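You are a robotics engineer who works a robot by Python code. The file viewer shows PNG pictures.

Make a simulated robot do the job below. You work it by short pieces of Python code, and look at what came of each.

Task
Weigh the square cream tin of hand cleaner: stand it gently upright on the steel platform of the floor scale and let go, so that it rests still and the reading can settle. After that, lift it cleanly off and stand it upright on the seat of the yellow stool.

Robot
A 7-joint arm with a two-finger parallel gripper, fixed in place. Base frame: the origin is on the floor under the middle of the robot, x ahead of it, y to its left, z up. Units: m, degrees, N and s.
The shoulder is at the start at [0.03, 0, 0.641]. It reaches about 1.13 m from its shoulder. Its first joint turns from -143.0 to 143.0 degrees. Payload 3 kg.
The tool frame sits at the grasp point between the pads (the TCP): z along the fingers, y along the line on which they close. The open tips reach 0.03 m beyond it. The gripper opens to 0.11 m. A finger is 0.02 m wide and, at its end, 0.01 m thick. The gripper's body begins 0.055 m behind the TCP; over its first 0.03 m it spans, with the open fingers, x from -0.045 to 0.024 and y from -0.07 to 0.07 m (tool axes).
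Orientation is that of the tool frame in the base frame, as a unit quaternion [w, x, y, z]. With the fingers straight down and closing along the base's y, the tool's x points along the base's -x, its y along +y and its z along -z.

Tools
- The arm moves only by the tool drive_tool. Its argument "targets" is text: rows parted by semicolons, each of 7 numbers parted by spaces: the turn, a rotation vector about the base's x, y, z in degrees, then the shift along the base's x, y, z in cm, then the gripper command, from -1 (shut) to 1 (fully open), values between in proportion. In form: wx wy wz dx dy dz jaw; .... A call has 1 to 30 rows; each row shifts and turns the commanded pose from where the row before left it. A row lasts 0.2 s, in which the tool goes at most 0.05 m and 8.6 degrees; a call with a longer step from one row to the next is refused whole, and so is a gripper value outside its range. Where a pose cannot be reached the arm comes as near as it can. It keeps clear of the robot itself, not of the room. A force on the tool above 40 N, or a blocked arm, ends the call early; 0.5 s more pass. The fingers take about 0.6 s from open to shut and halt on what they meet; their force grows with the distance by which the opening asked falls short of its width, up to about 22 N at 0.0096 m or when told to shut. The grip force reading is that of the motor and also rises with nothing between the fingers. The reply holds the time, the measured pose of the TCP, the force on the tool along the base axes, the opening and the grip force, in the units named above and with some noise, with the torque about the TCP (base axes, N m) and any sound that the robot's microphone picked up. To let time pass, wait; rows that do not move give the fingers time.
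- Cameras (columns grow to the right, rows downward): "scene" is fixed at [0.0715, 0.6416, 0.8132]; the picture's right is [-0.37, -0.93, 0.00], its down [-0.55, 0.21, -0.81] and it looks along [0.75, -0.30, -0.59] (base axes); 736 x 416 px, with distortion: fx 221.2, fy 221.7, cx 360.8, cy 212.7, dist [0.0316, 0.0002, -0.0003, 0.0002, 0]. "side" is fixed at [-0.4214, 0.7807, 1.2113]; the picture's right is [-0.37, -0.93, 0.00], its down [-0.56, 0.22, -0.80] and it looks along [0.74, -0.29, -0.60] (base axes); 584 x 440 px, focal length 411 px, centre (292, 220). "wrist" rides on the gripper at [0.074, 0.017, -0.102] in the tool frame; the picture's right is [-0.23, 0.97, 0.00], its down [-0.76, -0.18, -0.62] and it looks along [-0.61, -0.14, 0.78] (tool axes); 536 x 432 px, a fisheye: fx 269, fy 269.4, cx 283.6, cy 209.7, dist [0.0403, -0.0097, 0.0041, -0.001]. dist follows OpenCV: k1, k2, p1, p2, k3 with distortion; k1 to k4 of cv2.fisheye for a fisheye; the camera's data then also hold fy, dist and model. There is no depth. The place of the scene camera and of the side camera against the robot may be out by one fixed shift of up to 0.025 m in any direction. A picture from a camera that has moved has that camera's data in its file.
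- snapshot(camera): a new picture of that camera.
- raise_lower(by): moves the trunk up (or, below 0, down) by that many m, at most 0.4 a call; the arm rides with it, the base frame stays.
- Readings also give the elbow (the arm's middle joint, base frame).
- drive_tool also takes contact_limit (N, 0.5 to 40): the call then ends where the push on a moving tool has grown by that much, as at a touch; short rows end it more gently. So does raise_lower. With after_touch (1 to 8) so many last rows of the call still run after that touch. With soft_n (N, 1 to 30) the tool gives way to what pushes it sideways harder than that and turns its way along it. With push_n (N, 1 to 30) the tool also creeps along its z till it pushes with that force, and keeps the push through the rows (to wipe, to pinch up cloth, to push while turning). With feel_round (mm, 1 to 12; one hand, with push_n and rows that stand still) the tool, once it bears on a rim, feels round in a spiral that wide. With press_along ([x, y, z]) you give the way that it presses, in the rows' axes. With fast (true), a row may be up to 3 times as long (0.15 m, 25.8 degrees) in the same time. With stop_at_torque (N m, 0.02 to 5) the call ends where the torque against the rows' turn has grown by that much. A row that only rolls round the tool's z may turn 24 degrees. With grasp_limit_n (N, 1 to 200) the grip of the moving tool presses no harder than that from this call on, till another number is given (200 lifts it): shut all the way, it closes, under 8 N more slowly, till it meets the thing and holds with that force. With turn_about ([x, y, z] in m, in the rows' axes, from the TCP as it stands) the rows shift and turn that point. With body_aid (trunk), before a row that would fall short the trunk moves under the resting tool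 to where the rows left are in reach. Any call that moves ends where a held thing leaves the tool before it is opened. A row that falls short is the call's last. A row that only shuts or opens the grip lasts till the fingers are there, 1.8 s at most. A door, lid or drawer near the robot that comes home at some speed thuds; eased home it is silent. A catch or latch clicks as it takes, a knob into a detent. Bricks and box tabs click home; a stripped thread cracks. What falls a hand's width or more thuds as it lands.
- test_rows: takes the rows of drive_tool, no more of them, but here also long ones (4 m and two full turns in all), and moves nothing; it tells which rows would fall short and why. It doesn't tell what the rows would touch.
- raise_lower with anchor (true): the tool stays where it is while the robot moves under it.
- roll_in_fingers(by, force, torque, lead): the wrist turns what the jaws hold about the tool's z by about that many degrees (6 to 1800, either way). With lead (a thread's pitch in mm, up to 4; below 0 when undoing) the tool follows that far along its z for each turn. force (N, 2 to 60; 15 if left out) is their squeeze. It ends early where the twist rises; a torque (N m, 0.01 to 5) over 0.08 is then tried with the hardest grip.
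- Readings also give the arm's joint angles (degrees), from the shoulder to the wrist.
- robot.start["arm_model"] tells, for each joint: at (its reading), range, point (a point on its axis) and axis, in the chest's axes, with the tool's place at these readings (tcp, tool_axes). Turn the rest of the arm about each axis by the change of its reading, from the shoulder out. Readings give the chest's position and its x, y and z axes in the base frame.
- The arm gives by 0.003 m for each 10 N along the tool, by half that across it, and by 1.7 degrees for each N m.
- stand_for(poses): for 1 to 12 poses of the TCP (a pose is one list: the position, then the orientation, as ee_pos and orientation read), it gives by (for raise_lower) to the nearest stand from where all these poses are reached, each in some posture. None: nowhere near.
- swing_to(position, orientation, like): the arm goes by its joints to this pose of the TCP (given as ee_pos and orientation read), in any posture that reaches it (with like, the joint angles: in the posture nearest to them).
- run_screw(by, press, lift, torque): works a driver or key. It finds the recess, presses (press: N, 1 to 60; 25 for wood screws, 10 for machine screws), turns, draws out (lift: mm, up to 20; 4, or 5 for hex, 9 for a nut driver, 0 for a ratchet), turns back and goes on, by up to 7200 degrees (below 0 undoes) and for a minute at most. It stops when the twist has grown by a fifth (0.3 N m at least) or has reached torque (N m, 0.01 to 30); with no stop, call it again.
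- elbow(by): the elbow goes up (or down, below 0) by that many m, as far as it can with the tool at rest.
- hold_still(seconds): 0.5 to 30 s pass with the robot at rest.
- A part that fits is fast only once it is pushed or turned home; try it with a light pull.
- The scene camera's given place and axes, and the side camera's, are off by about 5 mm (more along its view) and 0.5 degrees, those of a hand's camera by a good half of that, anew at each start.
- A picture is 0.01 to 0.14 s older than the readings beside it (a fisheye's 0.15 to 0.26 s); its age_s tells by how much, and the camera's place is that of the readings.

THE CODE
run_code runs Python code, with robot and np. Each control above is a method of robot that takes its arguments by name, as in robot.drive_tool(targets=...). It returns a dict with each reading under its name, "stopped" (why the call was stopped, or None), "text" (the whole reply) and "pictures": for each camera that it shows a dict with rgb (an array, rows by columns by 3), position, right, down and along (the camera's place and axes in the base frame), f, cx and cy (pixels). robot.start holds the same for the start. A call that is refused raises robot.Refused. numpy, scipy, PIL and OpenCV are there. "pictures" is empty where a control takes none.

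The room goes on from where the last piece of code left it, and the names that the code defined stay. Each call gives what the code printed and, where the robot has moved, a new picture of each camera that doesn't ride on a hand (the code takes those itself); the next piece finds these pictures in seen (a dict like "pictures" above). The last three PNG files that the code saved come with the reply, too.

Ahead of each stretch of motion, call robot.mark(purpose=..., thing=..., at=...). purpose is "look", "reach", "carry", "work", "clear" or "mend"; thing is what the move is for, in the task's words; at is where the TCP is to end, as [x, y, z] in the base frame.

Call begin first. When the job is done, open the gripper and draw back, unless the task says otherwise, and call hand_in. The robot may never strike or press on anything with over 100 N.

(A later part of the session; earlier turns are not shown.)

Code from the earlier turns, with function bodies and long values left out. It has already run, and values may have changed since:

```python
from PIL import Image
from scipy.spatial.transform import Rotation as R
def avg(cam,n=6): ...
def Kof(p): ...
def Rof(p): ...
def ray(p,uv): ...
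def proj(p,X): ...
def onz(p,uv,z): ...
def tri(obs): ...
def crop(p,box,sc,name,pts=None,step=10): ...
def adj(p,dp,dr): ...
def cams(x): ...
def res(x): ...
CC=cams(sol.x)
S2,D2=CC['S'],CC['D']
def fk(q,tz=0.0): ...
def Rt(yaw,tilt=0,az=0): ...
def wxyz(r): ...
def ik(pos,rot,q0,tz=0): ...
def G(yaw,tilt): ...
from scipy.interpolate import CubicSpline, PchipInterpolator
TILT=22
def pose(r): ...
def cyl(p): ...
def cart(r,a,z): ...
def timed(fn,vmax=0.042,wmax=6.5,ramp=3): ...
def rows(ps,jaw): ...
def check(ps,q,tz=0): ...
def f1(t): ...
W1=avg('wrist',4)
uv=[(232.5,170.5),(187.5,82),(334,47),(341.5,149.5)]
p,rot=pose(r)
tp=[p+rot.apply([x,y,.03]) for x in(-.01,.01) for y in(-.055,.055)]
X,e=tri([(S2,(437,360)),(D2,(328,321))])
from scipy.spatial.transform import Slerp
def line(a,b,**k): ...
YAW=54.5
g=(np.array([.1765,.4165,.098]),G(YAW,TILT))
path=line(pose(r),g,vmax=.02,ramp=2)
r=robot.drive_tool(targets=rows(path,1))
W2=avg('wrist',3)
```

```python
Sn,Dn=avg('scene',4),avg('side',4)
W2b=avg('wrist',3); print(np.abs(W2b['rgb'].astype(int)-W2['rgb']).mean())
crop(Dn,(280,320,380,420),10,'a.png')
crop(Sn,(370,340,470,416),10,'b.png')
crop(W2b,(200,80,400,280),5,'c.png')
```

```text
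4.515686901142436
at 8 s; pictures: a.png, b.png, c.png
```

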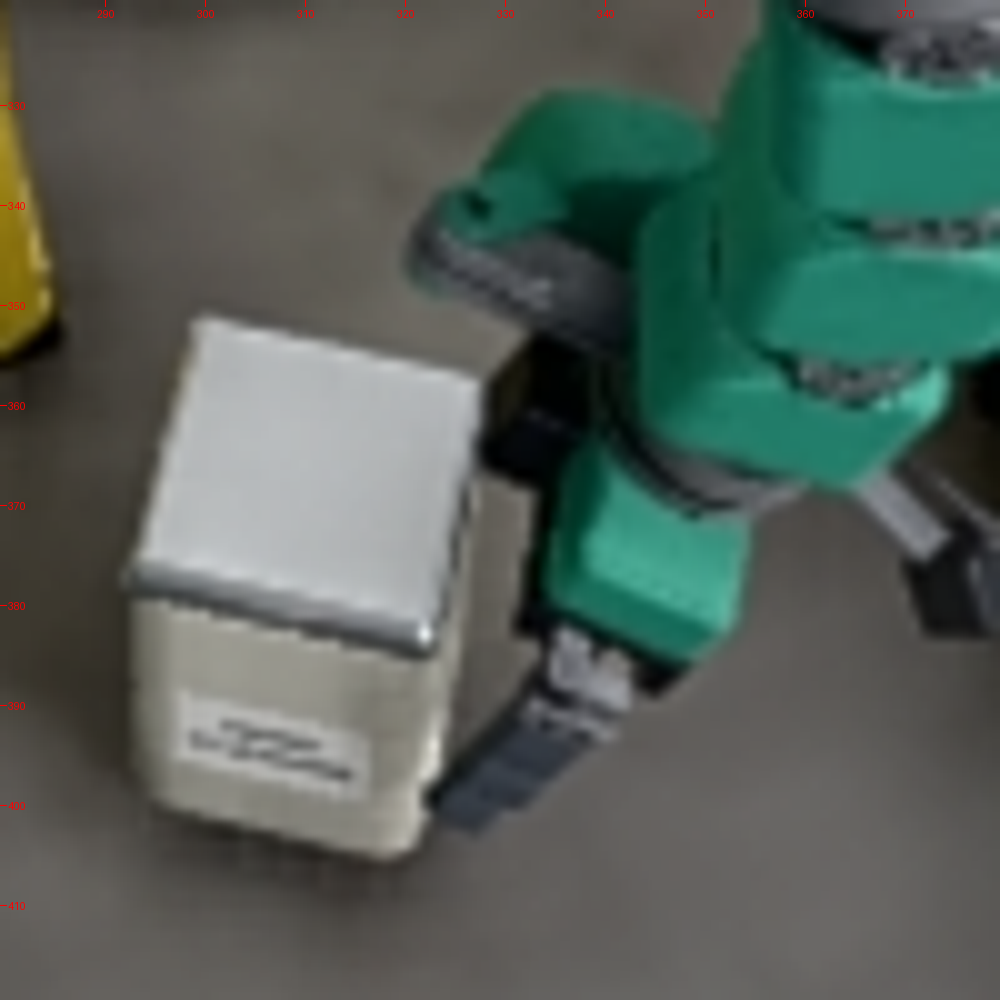

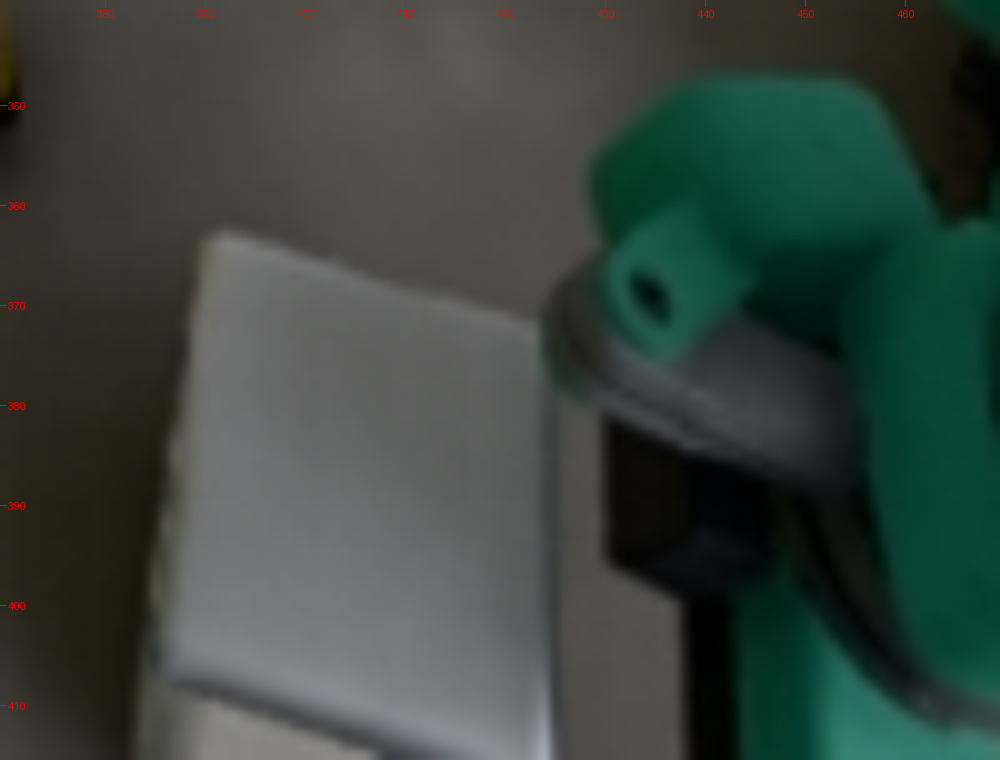

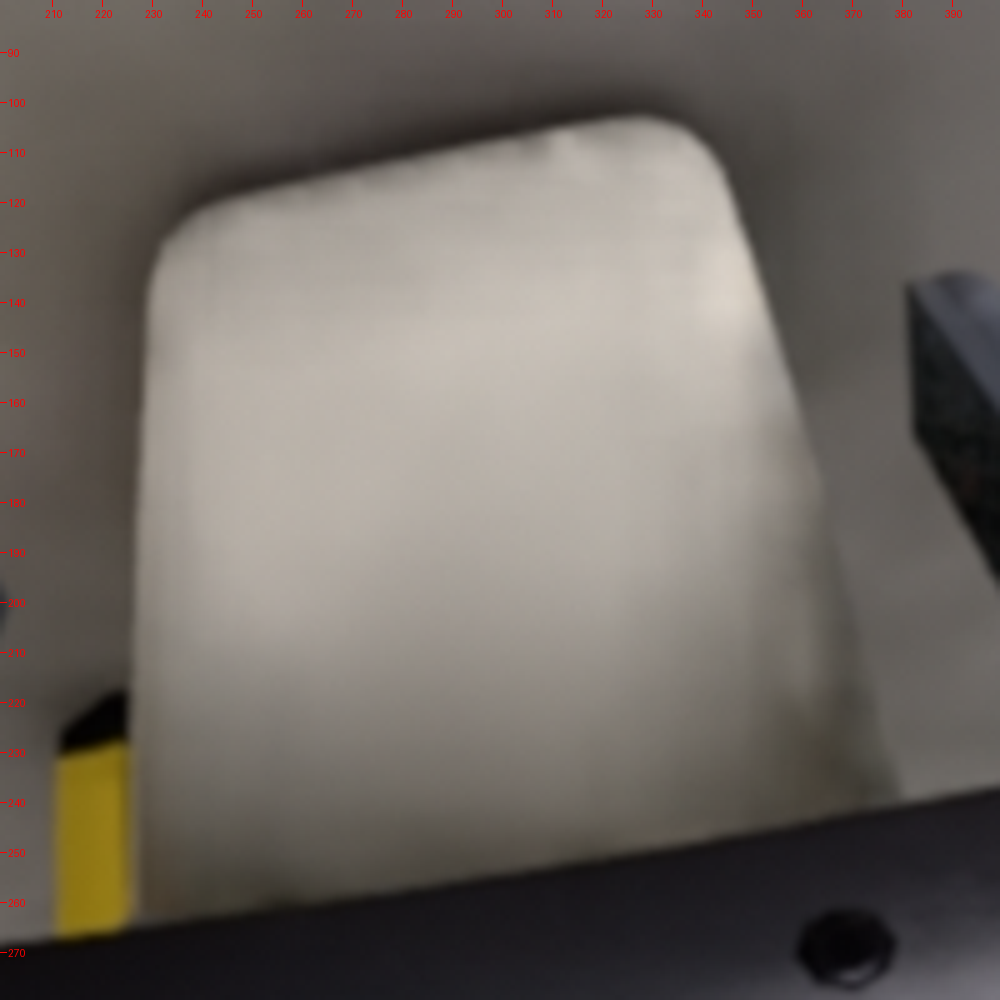

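```python
zt=.1265
old=np.array([onz(D2,u,zt) for u in [(322.2,355.3),(350.6,361.4),(347.6,387),(316,380.5)]])
new=np.array([onz(D2,u,zt) for u in [(299.3,351.1),(327.7,357.3),(323.4,383),(292.3,376.2)]])
def desc(c): print(c.mean(0).round(4),[np.linalg.norm(c[i]-c[(i+1)%4]).round(4) for i in range(4)],[np.degrees(np.arctan2(*(c[i]-c[(i+1)%4])[1::-1])).round(1) for i in range(4)])
desc(old);desc(new);print((new-old).round(4))
print('scene shift',onz(S2,(390.3,362.4),zt)-onz(S2,(417,369.2),zt))
p,rot=pose(r)
ex=np.array([np.cos(np.radians(YAW)),np.sin(np.radians(YAW)),0]); ey=np.array([-ex[1],ex[0],0])
loc=lambda X:np.array([(X-p)@ex,(X-p)@ey]).round(4)
cn=np.array([.1753,.4148,0])+(new-old).mean(0); print('new centre',cn,loc(cn))
print('near bottom edge',[loc(onz(W2b,u,0)) for u in [(248,118),(280,111),(318,103.2)]])
print('old near bottom edge',[loc(onz(W1,u,0)) for u in [(225,12.5),(250,5.5),(272,0.5)]], loc(np.array([.1753,.4148,0])))
print('cam',loc(W2b['position']))
for u in [(229,140),(226,220),(346,120),(379.5,238)]:
    d=ray(W2b,u); print(u,np.degrees(np.arctan2(d@ey,d@ex)).round(2))
print('cam1',loc(W1['position']))
for u in [(213,22),(198,70),(306,5),(325,42)]:
    d=ray(W1,u); print(u,np.degrees(np.arctan2(d@ey,d@ex)).round(2))
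```

```text
[0.1733 0.4151 0.1265] [np.float64(0.0855), np.float64(0.0837), np.float64(0.0899), np.float64(0.0858)] [np.float64(54.2), np.float64(-33.9), np.float64(-124.5), np.float64(143.1)]
[0.2108 0.4728 0.1265] [np.float64(0.0873), np.float64(0.0855), np.float64(0.0905), np.float64(0.0866)] [np.float64(54.0), np.float64(-33.8), np.float64(-125.3), np.float64(144.1)]
[[0.039  0.0583 0.    ]
 [0.0377 0.057  0.    ]
 [0.0362 0.0579 0.    ]
 [0.0374 0.0576 0.    ]]
scene shift [0.03819907 0.05686805 0.        ]
new centre [0.21288261 0.47249301 0.        ] [0.0674 0.0051]
near bottom edge [array([ 0.0263, -0.0262]), array([ 0.0267, -0.0005]), array([0.0265, 0.0294])]
old near bottom edge [array([-0.044, -0.03 ]), array([-0.0439, -0.0052]), array([-0.0436,  0.0161])] [-0.0013  0.0022]
cam [-0.1081  0.0177]
(229, 140) -23.66
(226, 220) -23.5
(346, 120) 11.76
(379.5, 238) 11.51
cam1 [-0.1232  0.0193]
(213, 22) -36.84
(198, 70) -36.87
(306, 5) 16.77
(325, 42) 16.77
at 8 s; pictures: none, as the robot has not moved
```

```python
g=(p+ex*.072+ey*.003,G(YAW,TILT)); g[0][2]=.098
path=line((p,rot),g,vmax=.016,ramp=2); print(g[0],len(path)-1); t=robot.test_rows(targets=rows(path,1))['text']; print(t)
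if t.startswith('every'):
    robot.mark(purpose='mend',thing='square cream tin of hand cleaner',at=list(g[0]))
    r=robot.drive_tool(targets=rows(path,1)); print(r['text'])
    W3=avg('wrist',3)
    crop(W3,(0,0,536,432),2,'a.png',step=50)
    crop(avg('side',3),(270,320,370,420),8,'b.png')
```

```text
[0.21726827 0.47495843 0.098     ] 7
every row is in reach
t: 10.7
ee_pos: [0.2148, 0.4756, 0.0975]
orientation: [0.169, -0.448, 0.873, 0.088]
contact_force: [-0.6, 1.0, 0.6]
ft_torque: [0.0, 0.0, 0.02]
finger_gap: 0.1099
finger_force: 0.0
joint angles: [-76.0, 36.7, 2.4, 18.5, 11.1, -8.5, 6.7]
elbow: [0.1541, 0.41, 0.5541]
joints allow a turn about the tool's z of: [190.0, -190.0]
trunk travel left (down, up): [-0.019, 0.471]
chest position: [-0.0001, 0.0012, 0.7249]
chest axes: [[1.0, 0.0, -0.0003], [0.0, 1.0, -0.0001], [0.0003, 0.0001, 1.0]]
at 11 s; pictures: scene, side, a.png, b.png
```

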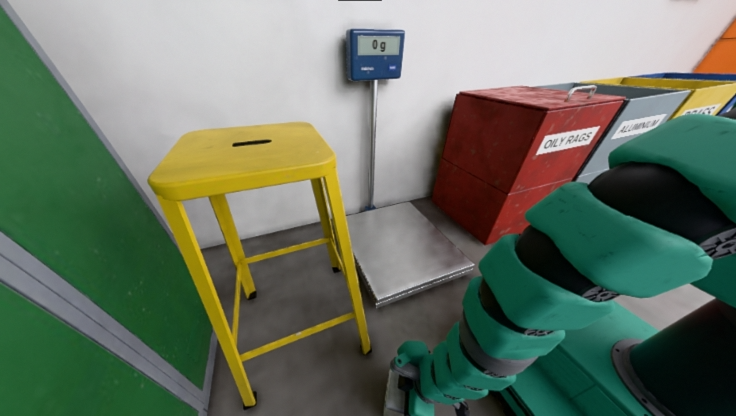

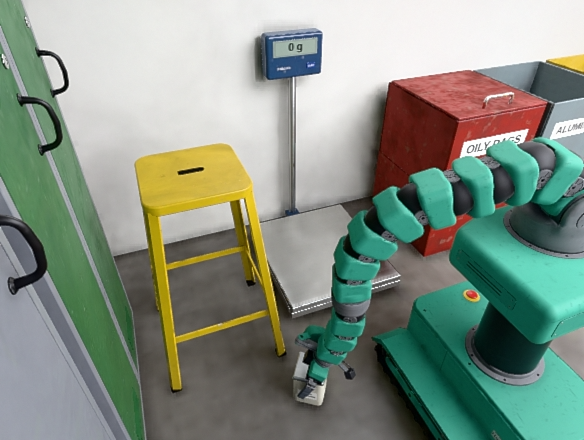

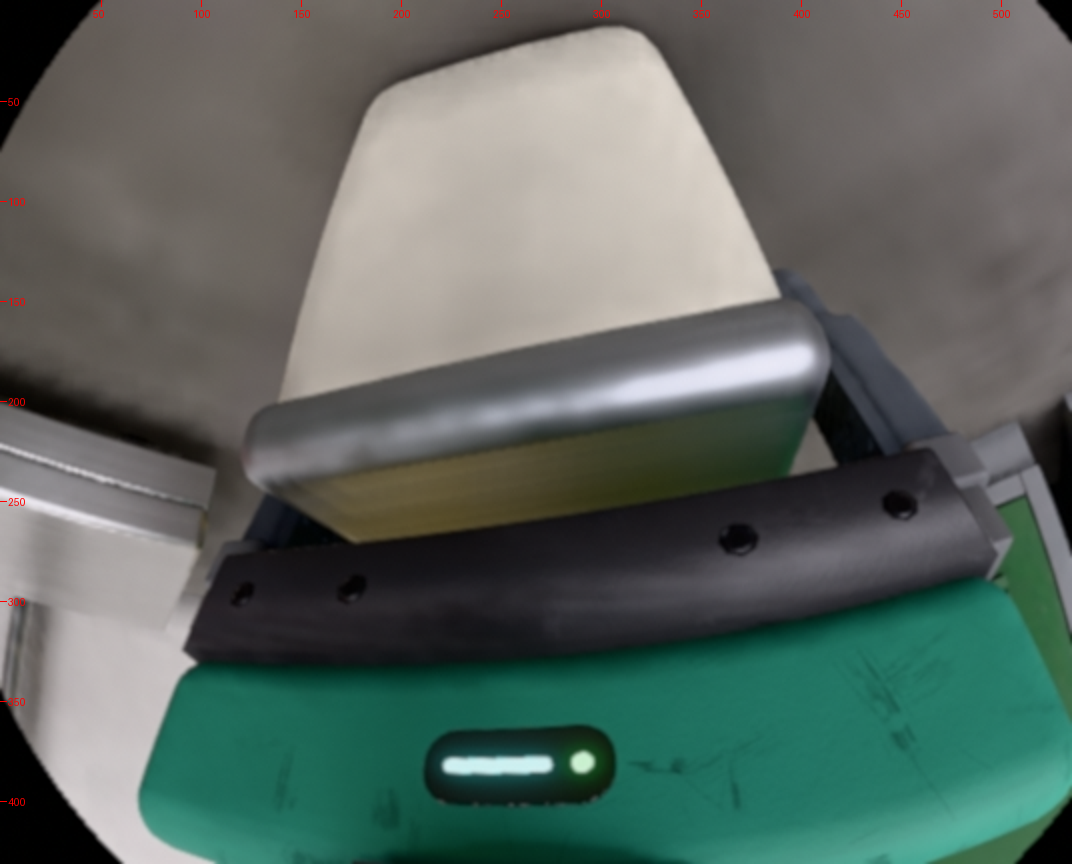

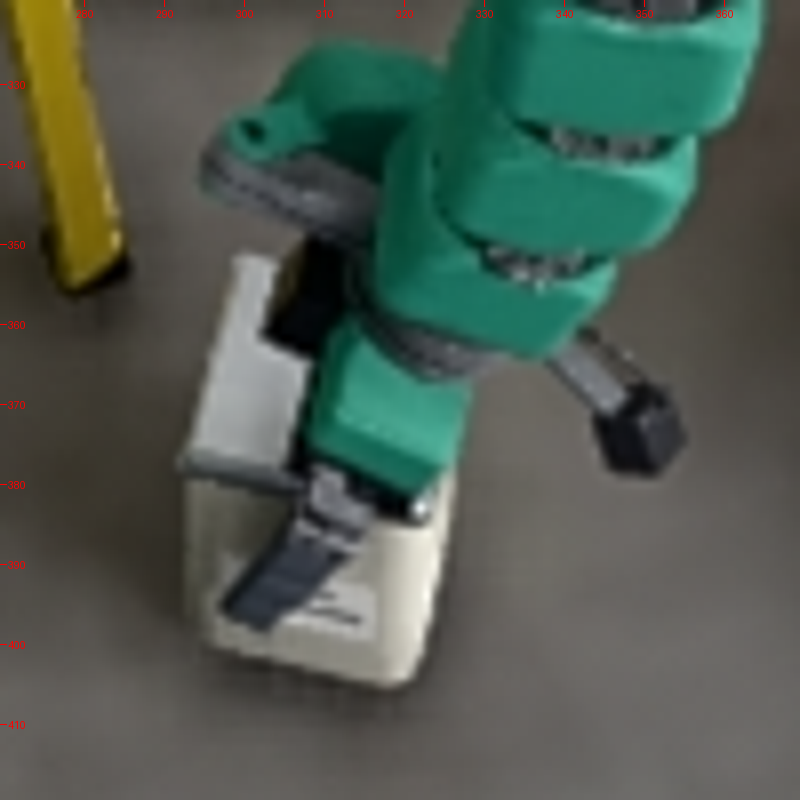

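```python
robot.mark(purpose='reach',thing='square cream tin of hand cleaner',at=list(r['ee_pos']))
r=robot.drive_tool(targets='0 0 0 0 0 0 -1'); print(r['text'])
W4=avg('wrist',3); crop(W4,(0,0,536,432),2,'a.png',step=50)
pg,rg=pose(r)
def Y(y): return R.from_euler('z',y-YAW,degrees=True)*rg
print('tilt err',np.degrees((rg*G(YAW,TILT).inv()).as_rotvec()))
sc=np.array([.675,.197,pg[2]+.07]); cs=cyl(sc); c0=cyl(pg); print(c0,cs)
wp=np.array([[*c0,YAW],[c0[0]-.005,c0[1]-.3,.15,YAW],[.468,62,.225,53],[.46,50,.25,47],[.50,35,.25,34.5],[.60,22,.238,22],[cs[0]-.003,cs[1]+.1,sc[2]+.035,cs[1]+.1],[cs[0],cs[1],sc[2]+.022,cs[1]]])
def spline(wp):
    P=np.array([cart(*w[:3]) for w in wp]); s=np.r_[0,np.cumsum(np.linalg.norm(np.diff(P,axis=0),axis=1))]
    K=PchipInterpolator(s/s[-1],wp)
    return lambda t:(cart(*K(t)[:3]),Y(K(t)[3]))
path=timed(spline(wp),vmax=.036,ramp=4); print(len(path)-1)
check(path,np.array(r['joint angles']))
print(robot.test_rows(targets=rows(path+[(sc-[0,0,.012],Y(cs[1]))],-1))['text'])
```

```text
t: 12.1
ee_pos: [0.2152, 0.4756, 0.0975]
orientation: [0.169, -0.448, 0.873, 0.088]
contact_force: [1.0, -1.1, 0.9]
mean force: [0.65, -0.42, 0.13]
ft_torque: [-0.22, 0.23, 0.04]
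finger_gap: 0.0903
finger_force: 21.8
joint angles: [-76.0, 36.7, 2.4, 18.5, 11.2, -8.5, 6.6]
elbow: [0.1541, 0.41, 0.5541]
joints allow a turn about the tool's z of: [190.0, -190.0]
trunk travel left (down, up): [-0.019, 0.471]
chest position: [-0.0001, 0.0012, 0.7249]
chest axes: [[1.0, 0.0, -0.0003], [0.0, 1.0, -0.0001], [0.0003, 0.0001, 1.0]]
tilt err [ 0.05604368  0.11671448 -0.14387318]
(np.float64(0.510386520198173), np.float64(68.7239191354515), np.float64(0.0975)) (np.float64(0.6744138195499852), np.float64(16.984052608654572), np.float64(0.1675))
23
[0.215 0.476 0.098] [-72.  37.   0.  18.  15.  -9.   3.] 0.0 stool 0.151 14
[0.215 0.475 0.104] [-72.  36.   0.  19.  15.  -9.   3.] 0.0 stool 0.152 14
[0.215 0.475 0.118] [-72.  35.   0.  20.  14.  -9.   4.] 0.0 stool 0.154 14
[0.216 0.472 0.139] [-72.  34.   0.  21.  13. -10.   5.] 0.0 stool 0.156 14
[0.218 0.464 0.166] [-71.  33.   0.  23.  12. -10.   6.] 0.0 stool 0.159 14
[0.227 0.445 0.193] [-69.  31.   0.  25.  10. -12.   6.] 0.0 stool 0.16 14
[0.24  0.423 0.216] [-66.  30.   0.  27.   8. -13.   6.] 0.0 stool 0.162 14
[0.263 0.403 0.233] [-62.  29.   0.  28.   6. -13.   5.] 0.0 stool 0.159 14
[0.289 0.383 0.243] [-57.  28.   0.  29.   4. -14.   4.] 0.0 stool 0.159 14
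[0.315 0.361 0.249] [-53.  28.   0.  29.   3. -14.   3.] 0.0 stool 0.166 14
[0.343 0.34  0.25 ] [-48.  28.   0.  29.   1. -14.   2.] 0.0 stool 0.179 14
[0.373 0.322 0.25 ] [-44.  28.   0.  29.   1. -13.   1.] 0.0 stool 0.193 14
[0.404 0.306 0.25 ] [-39.  28.   0.  28.   1. -12.   1.] 0.0 stool 0.21 14
[0.434 0.29  0.25 ] [-36.  28.   0.  27.   0. -11.   1.] 0.0 stool 0.226 14
[0.465 0.274 0.249] [-32.  28.   0.  26.   0. -10.   0.] 0.0 stool 0.241 14
[0.497 0.26  0.248] [-29.  28.   0.  25.  -0.  -9.   0.] 0.0 stool 0.255 14
[0.529 0.247 0.245] [-26.  29.   0.  24.  -0.  -8.   0.] 0.0 stool 0.267 14
[0.562 0.234 0.241] [-24.  29.   0.  22.  -0.  -6.   0.] 0.0 stool 0.279 14
[0.594 0.222 0.237] [-21.  30.   0.  20.  -0.  -4.   0.] 0.0 stool 0.29 14
[0.626 0.211 0.229] [-19.  31.   0.  18.  -1.  -2.   1.] 0.0 stool 0.3 14
[0.651 0.203 0.22 ] [-18.  32.   0.  16.  -2.  -1.   2.] 0.0 stool 0.308 14
[0.667 0.198 0.208] [-17.  33.  -0.  14.   3.   1.  -3.] 0.0 stool 0.312 14
[0.674 0.197 0.196] [-17.  34.   0.  13.   1.   1.  -1.] 0.0 stool 0.313 14
[0.675 0.197 0.19 ] [-17.  35.   0.  12.   1.   1.  -1.] 0.0 stool 0.313 14
every row is in reach
at 12 s; pictures: scene, side, a.png
```

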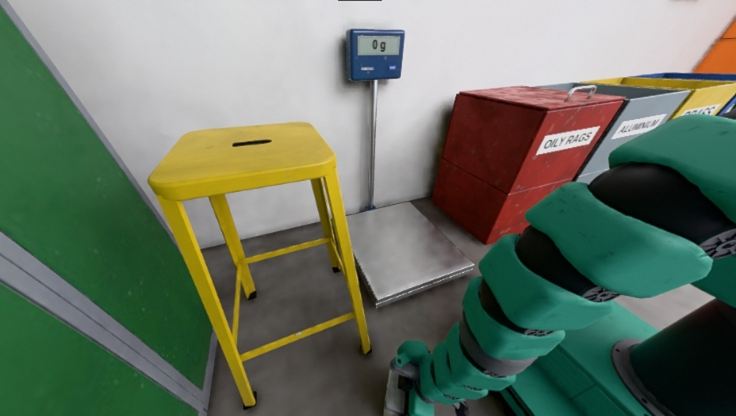

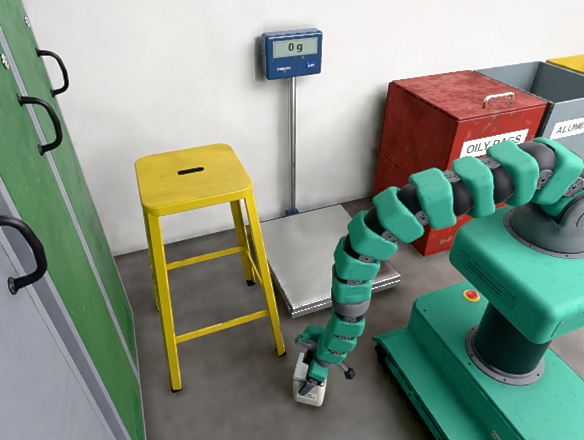

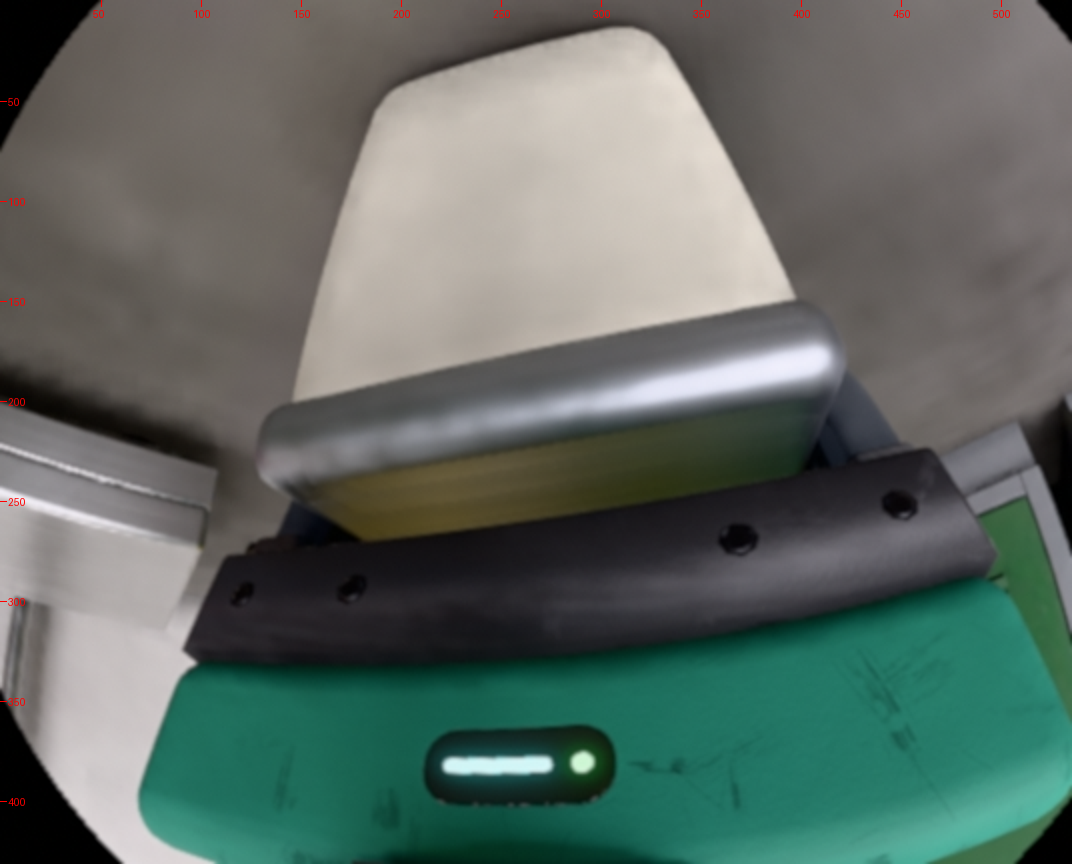

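```python
X,e=tri([(W4,(100.5,272.5)),(CC['W'],(326.8,12.3)),(S2,(377.3,299)),(D2,(292.7,308.2))]); print(X,e)
if abs(X[2]-.07)<.008:
    robot.mark(purpose='carry',thing='square cream tin of hand cleaner to the steel platform of the floor scale',at=list(sc))
    r=robot.drive_tool(targets=rows(path,-1)); print(r['text'])
    W5=avg('wrist',3); crop(W5,(0,0,536,432),2,'a.png',step=50)
    crop(avg('side',3),(250,170,410,320),6,'b.png')
```

```text
[0.48171508 0.42143817 0.07303424] [array([ 0.6, -1.8]), array([-0.2, -0.7]), array([-0.2, -0.2]), array([-0.1, -0.8])]
t: 17.7
ee_pos: [0.6757, 0.1969, 0.1909]
orientation: [0.189, -0.144, 0.971, 0.029]
contact_force: [-0.1, -0.2, -9.0]
ft_torque: [-0.01, -0.05, 0.01]
finger_gap: 0.0902
finger_force: 22.2
joint angles: [-13.9, 34.8, -2.0, 12.2, -14.4, 1.6, 14.7]
elbow: [0.4925, 0.136, 0.625]
joints allow a turn about the tool's z of: [220.0, -220.0]
trunk travel left (down, up): [-0.019, 0.471]
chest position: [0.0006, -0.0002, 0.7278]
chest axes: [[1.0, 0.0, -0.0012], [0.0, 1.0, -0.0001], [0.0012, 0.0001, 1.0]]
at 18 s; pictures: scene, side, a.png, b.png
```

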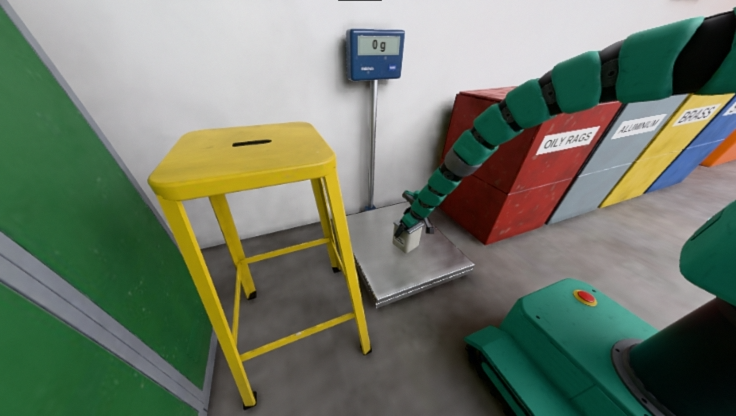

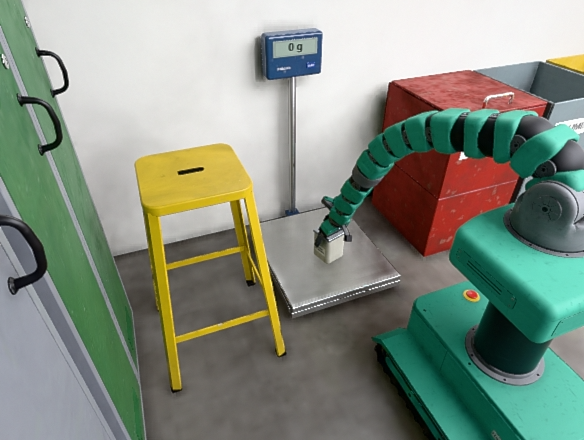

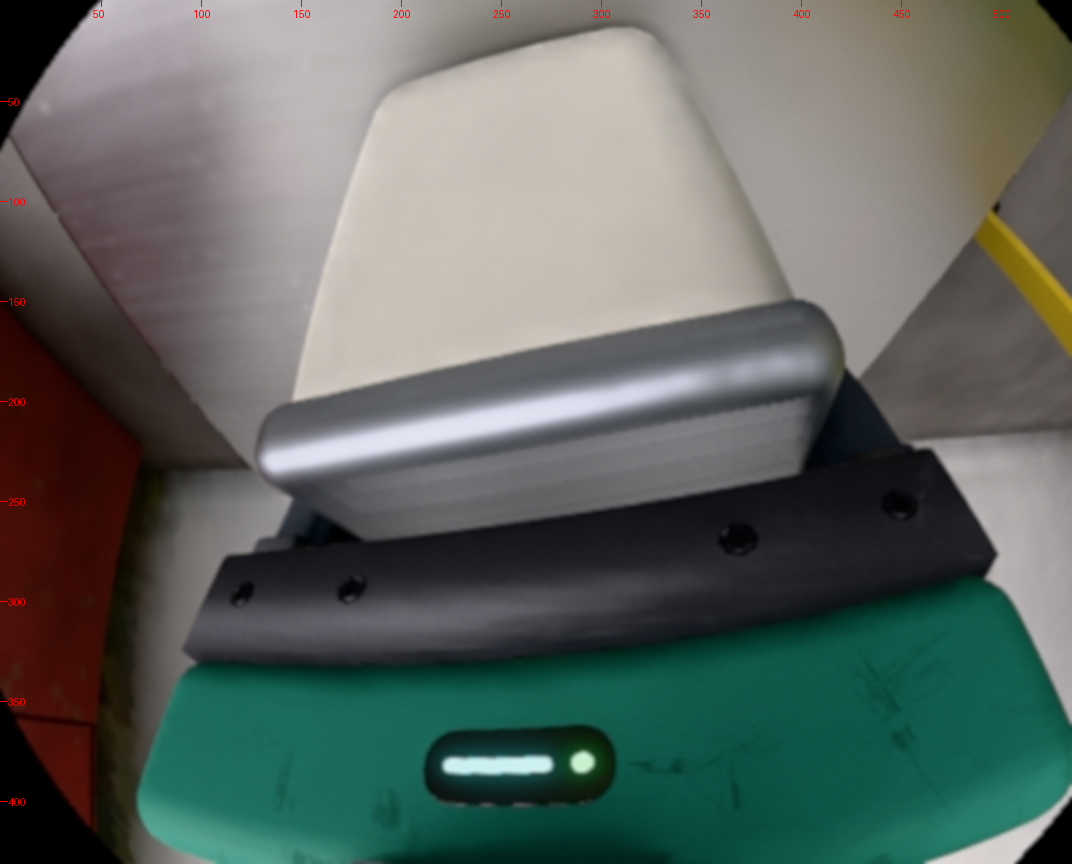

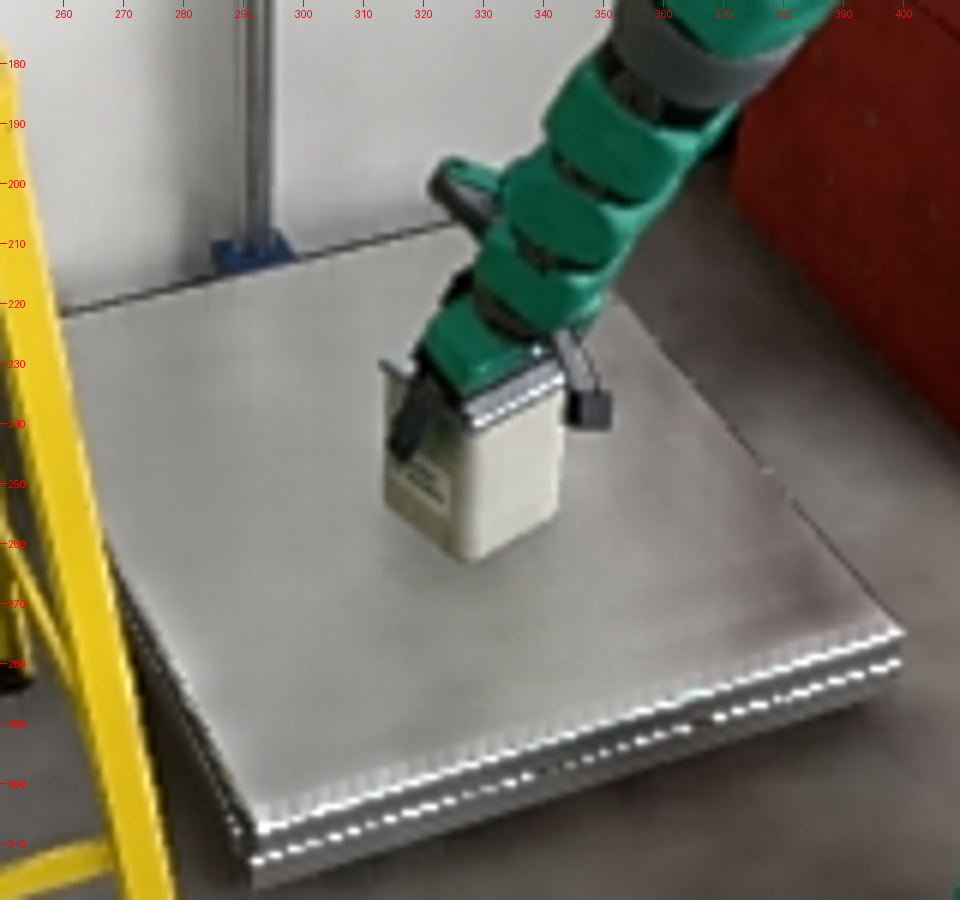

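```python
robot.mark(purpose='carry',thing='square cream tin of hand cleaner onto the steel platform of the floor scale',at=[.675,.197,.170])
r=robot.drive_tool(targets='; '.join(['0 0 0 0 0 -0.4 -1']*3+['0 0 0 0 0 -0.3 -1']+['0 0 0 0 0 -0.16 -1']*11),contact_limit=5); print(r['text'])
crop(avg('scene',2),(335,20,420,90),8,'a.png',step=50)
```

```text
t: 19.2
ee_pos: [0.6767, 0.1975, 0.1771]
orientation: [0.189, -0.145, 0.971, 0.029]
contact_force: [-0.2, -0.6, -6.2]
ft_torque: [0.09, -0.1, 0.0]
finger_gap: 0.0902
finger_force: 21.7
joint angles: [-13.8, 35.6, -2.0, 11.4, -14.4, 1.8, 14.6]
elbow: [0.4913, 0.1351, 0.6102]
joints allow a turn about the tool's z of: [220.0, -220.0]
trunk travel left (down, up): [-0.021, 0.469]
chest position: [0.0006, -0.0002, 0.7277]
chest axes: [[1.0, 0.0, -0.0012], [0.0, 1.0, -0.0002], [0.0012, 0.0002, 1.0]]
stopped in row 5: the force on the tool changed by as much as was asked; the commanded pose now lies on the row's line, as far along as the tool got
at 19 s; pictures: scene, side, a.png
```

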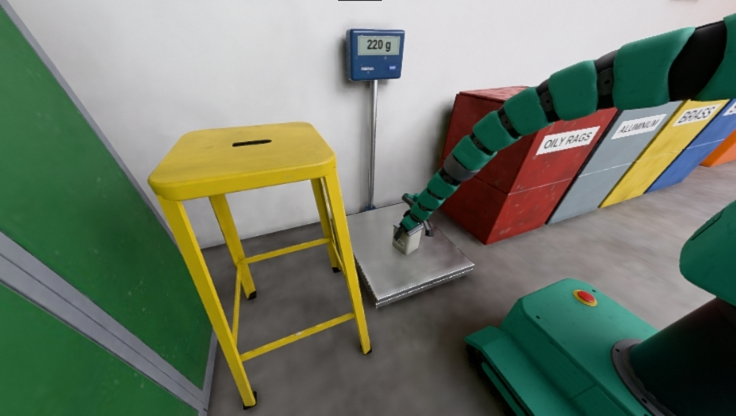

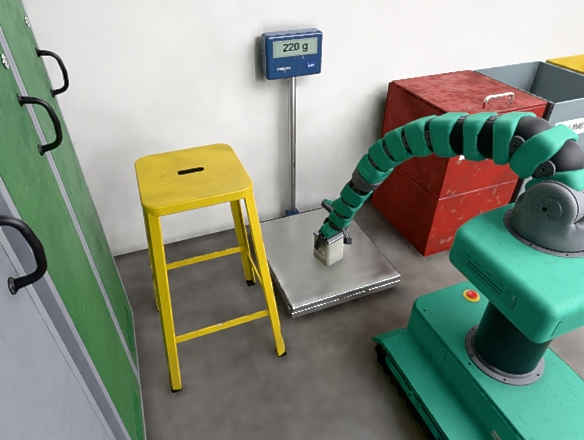

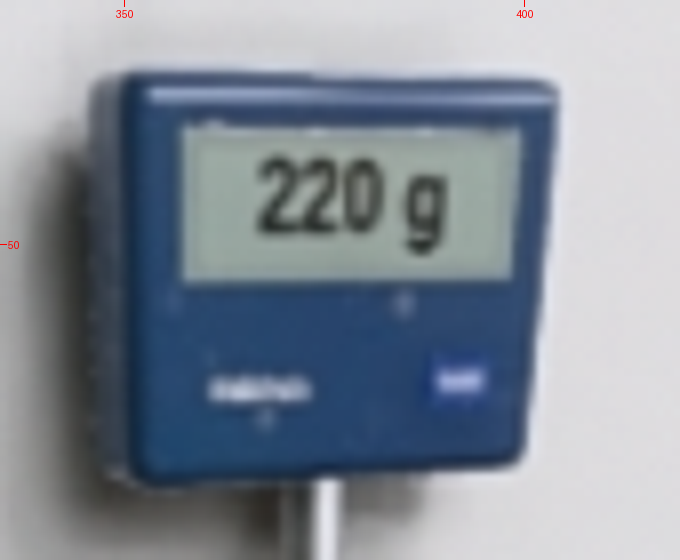

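```python
robot.mark(purpose='clear',thing='square cream tin of hand cleaner on the floor scale',at=[.677,.197,.176])
r=robot.drive_tool(targets='0 0 0 0 0 -0.07 -1; 0 0 0 0 0 -0.06 -1; 0 0 0 0 0 0 1'); print(r['text'])
a=avg('scene',1)
r=robot.hold_still(seconds=3); print(r['text'])
b=avg('scene',2)
Image.fromarray(np.hstack([a['rgb'][20:90,335:420],b['rgb'][20:90,335:420]])).resize((170*6,420),Image.BICUBIC).save('a.png')
W6=avg('wrist',3); crop(W6,(0,0,536,432),2,'b.png',step=50)
crop(avg('side',3),(290,190,370,280),10,'c.png')
```

```text
t: 20.1
ee_pos: [0.677, 0.1984, 0.1761]
orientation: [0.189, -0.145, 0.971, 0.029]
contact_force: [-0.6, 0.7, 0.0]
ft_torque: [0.02, 0.01, 0.0]
finger_gap: 0.1099
finger_force: 0.1
joint angles: [-13.6, 35.8, -2.1, 11.3, -14.4, 1.9, 14.5]
elbow: [0.4901, 0.136, 0.6091]
joints allow a turn about the tool's z of: [220.0, -220.0]
trunk travel left (down, up): [-0.021, 0.469]
chest position: [0.0004, -0.0003, 0.7278]
chest axes: [[1.0, 0.0, -0.0008], [0.0, 1.0, 0.0], [0.0008, 0.0, 1.0]]
t: 23.1
ee_pos: [0.6767, 0.1983, 0.1759]
orientation: [0.189, -0.145, 0.971, 0.029]
contact_force: [-0.5, 0.5, 0.7]
mean force: [-0.02, -0.05, 0.07]
ft_torque: [0.0, 0.0, 0.02]
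finger_gap: 0.1099
finger_force: 0.0
joint angles: [-13.6, 35.8, -2.1, 11.3, -14.4, 1.9, 14.5]
elbow: [0.4901, 0.136, 0.6091]
trunk travel left (down, up): [-0.021, 0.469]
chest position: [0.0003, -0.0003, 0.7278]
chest axes: [[1.0, 0.0, -0.0008], [0.0, 1.0, 0.0], [0.0008, 0.0, 1.0]]
at 23 s; pictures: scene, side, a.png, b.png, c.png
```

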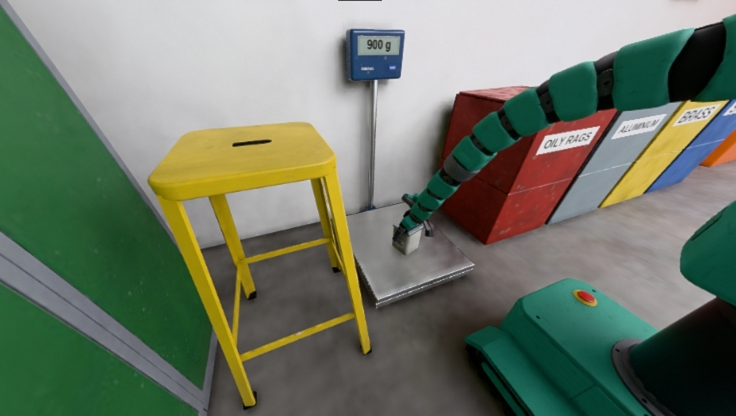

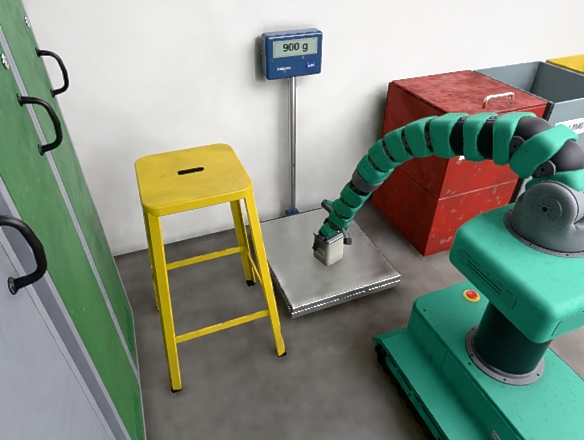

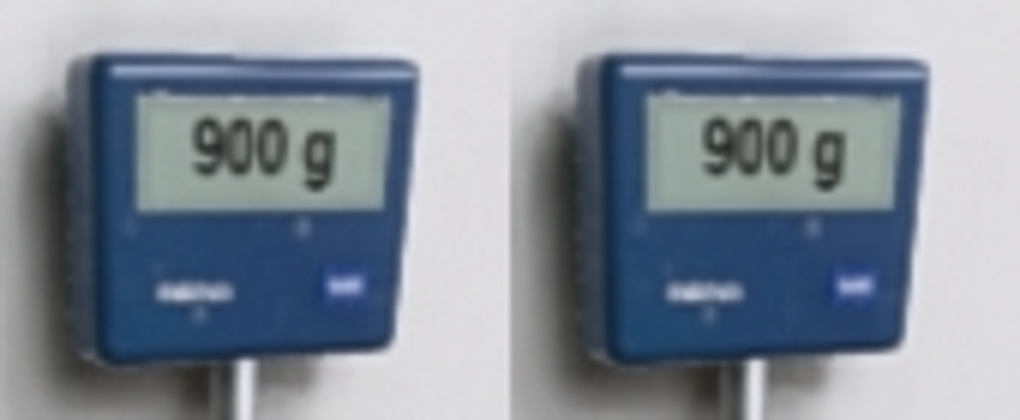

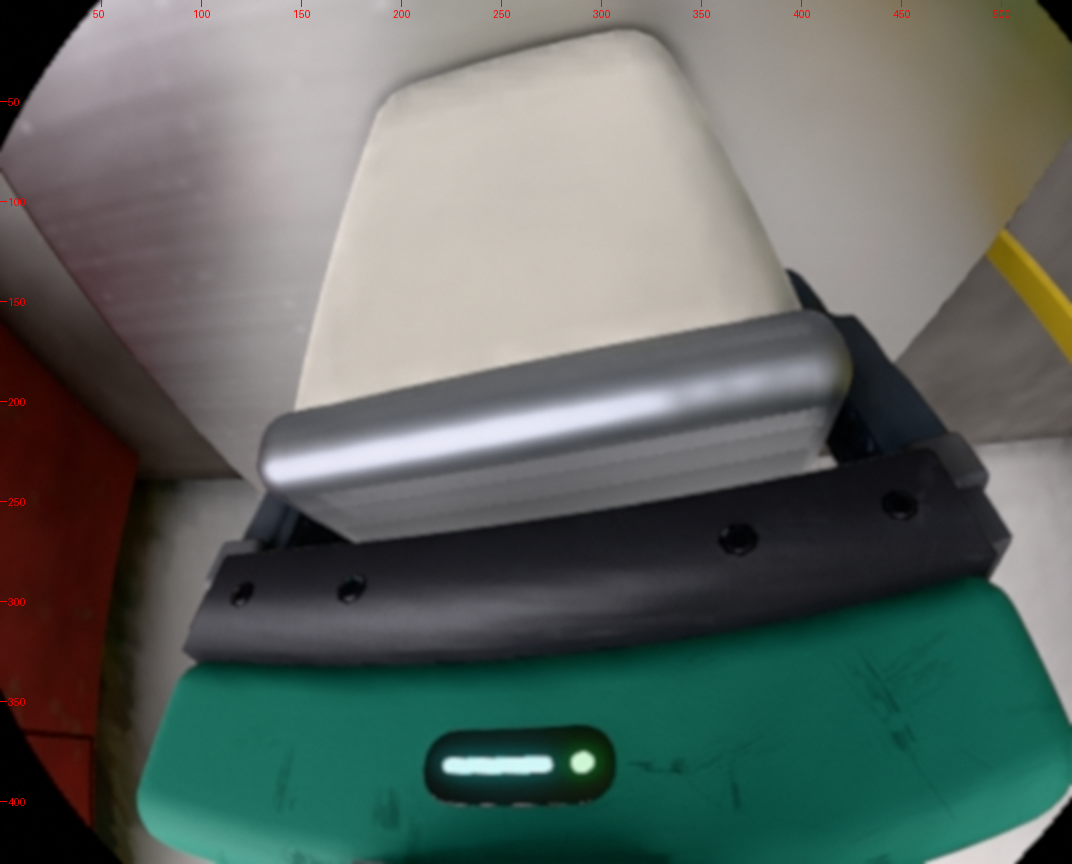

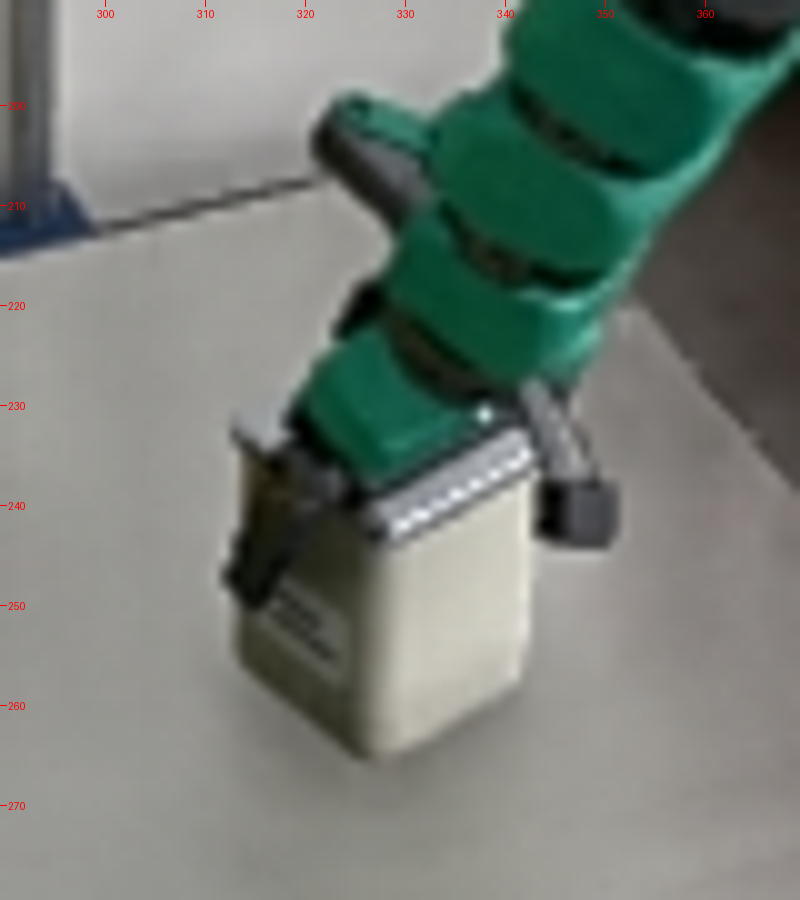

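```python
ps_,rs_=pose(r); c0=cyl(ps_); print(c0)
zseat=.648; zt=zseat+.0963
for rr in [.80,.82,.83,.84,.86]:
    for dz in (.0,.03,.06):
        P=cart(rr,52.5,zt+dz)
        print(rr,dz,robot.stand_for(poses=[list(P)+wxyz(Y(52.5))])['text'],[ (tz,ik(P,Y(52.5),[-52,22,0,8,0,20,0],tz)[0][[1,3,5]].round(0).tolist(),round(ik(P,Y(52.5),[-52,22,0,8,0,20,0],tz)[1],2)) for tz in (0,.2,.3,.4)])
for rr in [.79,.81,.83]:
    wp=np.array([[*c0,17],[c0[0],c0[1],.26,17],[.66,19,.5,19],[.665,27,.74,27],[.70,38,.81,38],[.77,48,.81,48],[rr-.003,52.3,zt+.04,52.3],[rr,52.5,zt+.022,52.5]])
    path=timed(spline(wp),vmax=.042,ramp=3); print(len(path)-1)
    print(robot.test_rows(targets=rows(path[::2]+[(cart(rr,52.5,zt-.01),Y(52.5))],1))['text'])
```

```text
(np.float64(0.6764198252564748), np.float64(17.047303354821953), np.float64(0.1759))
0.8 0.0 by: 0.1 [(0, [21.0, 6.0, 23.0], np.float64(0.0)), (0.2, [25.0, 10.0, 15.0], np.float64(0.0)), (0.3, [28.0, 9.0, 12.0], np.float64(0.0)), (0.4, [33.0, 6.0, 12.0], np.float64(0.0))]
0.8 0.03 by: 0.2 [(0, [21.0, 5.0, 25.0], np.float64(0.0)), (0.2, [24.0, 10.0, 15.0], np.float64(0.0)), (0.3, [27.0, 10.0, 13.0], np.float64(0.0)), (0.4, [31.0, 7.0, 12.0], np.float64(0.0))]
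0.8 0.06 by: 0.2 [(0, [21.0, 3.0, 27.0], np.float64(0.0)), (0.2, [23.0, 10.0, 17.0], np.float64(0.0)), (0.3, [26.0, 10.0, 14.0], np.float64(0.0)), (0.4, [30.0, 8.0, 12.0], np.float64(0.0))]
0.82 0.0 by: 0.2 [(0, [23.0, 3.0, 26.0], np.float64(0.0)), (0.2, [26.0, 7.0, 17.0], np.float64(0.0)), (0.3, [30.0, 6.0, 15.0], np.float64(0.0)), (0.4, [35.0, 2.0, 15.0], np.float64(0.0))]
0.82 0.03 by: 0.2 [(0, [24.0, 1.0, 28.0], np.float64(0.0)), (0.2, [25.0, 7.0, 17.0], np.float64(0.0)), (0.3, [29.0, 7.0, 15.0], np.float64(0.0)), (0.4, [33.0, 4.0, 15.0], np.float64(0.0))]
0.82 0.06 by: 0.3 [(0, [26.0, -5.0, 33.0], np.float64(0.0)), (0.2, [25.0, 7.0, 19.0], np.float64(0.0)), (0.3, [27.0, 7.0, 16.0], np.float64(0.0)), (0.4, [32.0, 5.0, 14.0], np.float64(0.0))]
0.83 0.0 by: 0.2 [(0, [25.0, 0.0, 28.0], np.float64(0.0)), (0.2, [27.0, 6.0, 18.0], np.float64(0.0)), (0.3, [31.0, 4.0, 16.0], np.float64(0.0)), (0.4, [37.0, -1.0, 17.0], np.float64(0.01))]
0.83 0.03 by: 0.3 [(0, [27.0, -5.0, 33.0], np.float64(0.0)), (0.2, [26.0, 6.0, 19.0], np.float64(0.0)), (0.3, [30.0, 5.0, 16.0], np.float64(0.0)), (0.4, [35.0, 1.0, 16.0], np.float64(0.0))]
0.83 0.06 by: 0.3 [(0, [26.0, -5.0, 33.0], np.float64(0.27)), (0.2, [26.0, 6.0, 20.0], np.float64(0.0)), (0.3, [28.0, 6.0, 17.0], np.float64(0.0)), (0.4, [33.0, 3.0, 16.0], np.float64(0.0))]
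0.84 0.0 by: 0.2 [(0, [28.0, -5.0, 32.0], np.float64(0.01)), (0.2, [28.0, 4.0, 19.0], np.float64(0.0)), (0.3, [32.0, 2.0, 18.0], np.float64(0.0)), (0.4, [37.0, -1.0, 17.0], np.float64(0.48))]
0.84 0.03 by: 0.3 [(0, [27.0, -5.0, 32.0], np.float64(0.28)), (0.2, [27.0, 4.0, 20.0], np.float64(0.0)), (0.3, [31.0, 3.0, 18.0], np.float64(0.0)), (0.4, [37.0, -3.0, 19.0], np.float64(0.01))]
0.84 0.06 by: 0.3 [(0, [26.0, -5.0, 33.0], np.float64(1.09)), (0.2, [27.0, 4.0, 21.0], np.float64(0.0)), (0.3, [29.0, 4.0, 18.0], np.float64(0.0)), (0.4, [34.0, 0.0, 18.0], np.float64(0.0))]
0.86 0.0 by: 0.2 [(0, [28.0, -5.0, 31.0], np.float64(1.33)), (0.2, [32.0, -2.0, 24.0], np.float64(0.0)), (0.3, [36.0, -5.0, 23.0], np.float64(0.11)), (0.4, [37.0, -1.0, 17.0], np.float64(3.41))]
0.86 0.03 by: 0.2 [(0, [27.0, -5.0, 31.0], np.float64(2.54)), (0.2, [31.0, -2.0, 24.0], np.float64(0.0)), (0.3, [36.0, -5.0, 24.0], np.float64(0.01)), (0.4, [37.0, -3.0, 19.0], np.float64(1.54))]
0.86 0.06 by: 0.3 [(0, [27.0, -5.0, 32.0], np.float64(4.37)), (0.2, [31.0, -3.0, 26.0], np.float64(0.0)), (0.3, [34.0, -3.0, 23.0], np.float64(0.0)), (0.4, [37.0, -4.0, 21.0], np.float64(0.59))]
27
every row is in reach
27
every row is in reach
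27
every row is in reach
at 23 s; pictures: scene, side
```

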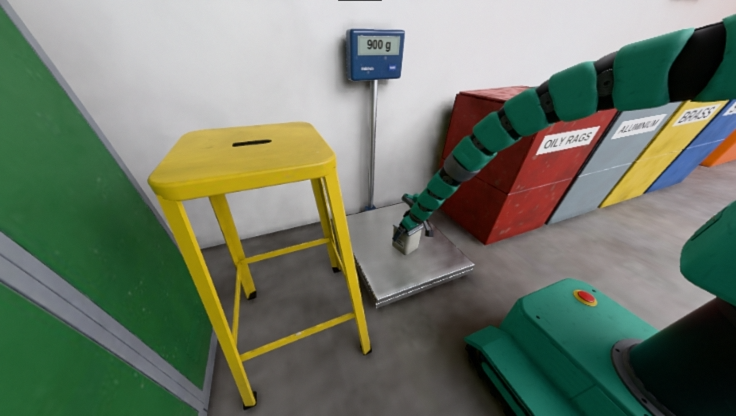

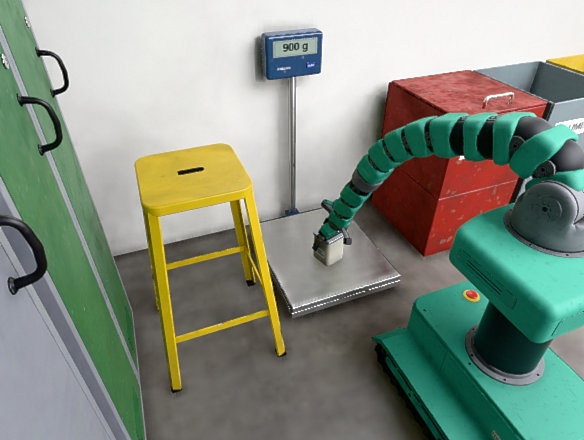

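```python
rr=.812
wp=np.array([[*c0,17],[c0[0],c0[1],.26,17],[.668,19,.5,19],[.672,27,.74,27],[.705,38,.81,38],[.77,48,.81,48],[rr-.003,52.3,zt+.042,52.3],[rr,52.5,zt+.024,52.5]])
path=timed(spline(wp),vmax=.042,ramp=4); print(len(path)-1)
t=robot.test_rows(targets=rows(path,-1))['text']; print(t)
if t.startswith('every'):
    robot.mark(purpose='reach',thing='square cream tin of hand cleaner',at=list(ps_))
    r=robot.drive_tool(targets='0 0 0 0 0 0 -1'); print(r['text'])
    if .085<r['finger_gap']<.094 and r['finger_force']>18:
        robot.mark(purpose='carry',thing='square cream tin of hand cleaner to the seat of the yellow stool',at=list(cart(rr,52.5,zt)))
        r=robot.drive_tool(targets=rows(path,-1)); print(r['text'])
    W7=avg('wrist',3); crop(W7,(0,0,536,432),2,'a.png',step=50)
    crop(avg('scene',3),(140,20,350,215),5,'b.png',step=20)
```

```text
28
every row is in reach
t: 24.2
ee_pos: [0.6769, 0.1985, 0.1765]
orientation: [0.188, -0.144, 0.971, 0.027]
contact_force: [0.2, -1.2, 2.1]
mean force: [-0.43, 0.29, 0.93]
ft_torque: [-0.13, 0.3, -0.08]
finger_gap: 0.0899
finger_force: 21.8
joint angles: [-13.8, 35.8, -2.1, 11.3, -14.3, 1.9, 14.5]
elbow: [0.4892, 0.1374, 0.6083]
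joints allow a turn about the tool's z of: [220.0, -220.0]
trunk travel left (down, up): [-0.021, 0.469]
chest position: [0.0003, -0.0003, 0.7278]
chest axes: [[1.0, 0.0, -0.0007], [0.0, 1.0, 0.0], [0.0007, 0.0, 1.0]]
t: 30.9
ee_pos: [0.5232, 0.6435, 0.7695]
orientation: [0.173, -0.431, 0.882, 0.086]
contact_force: [0.2, -0.1, -8.3]
ft_torque: [0.04, -0.02, 0.01]
finger_gap: 0.0898
finger_force: 21.9
joint angles: [-29.5, 24.9, -14.7, -2.1, 4.8, 29.8, 8.3]
elbow: [0.3515, 0.3639, 0.9582]
joints allow a turn about the tool's z of: [180.0, -180.0]
trunk travel left (down, up): [-0.021, 0.469]
chest position: [0.0004, -0.0, 0.7277]
chest axes: [[1.0, 0.0, -0.0009], [0.0, 1.0, -0.0004], [0.0009, 0.0004, 1.0]]
at 31 s; pictures: scene, side, a.png, b.png
```

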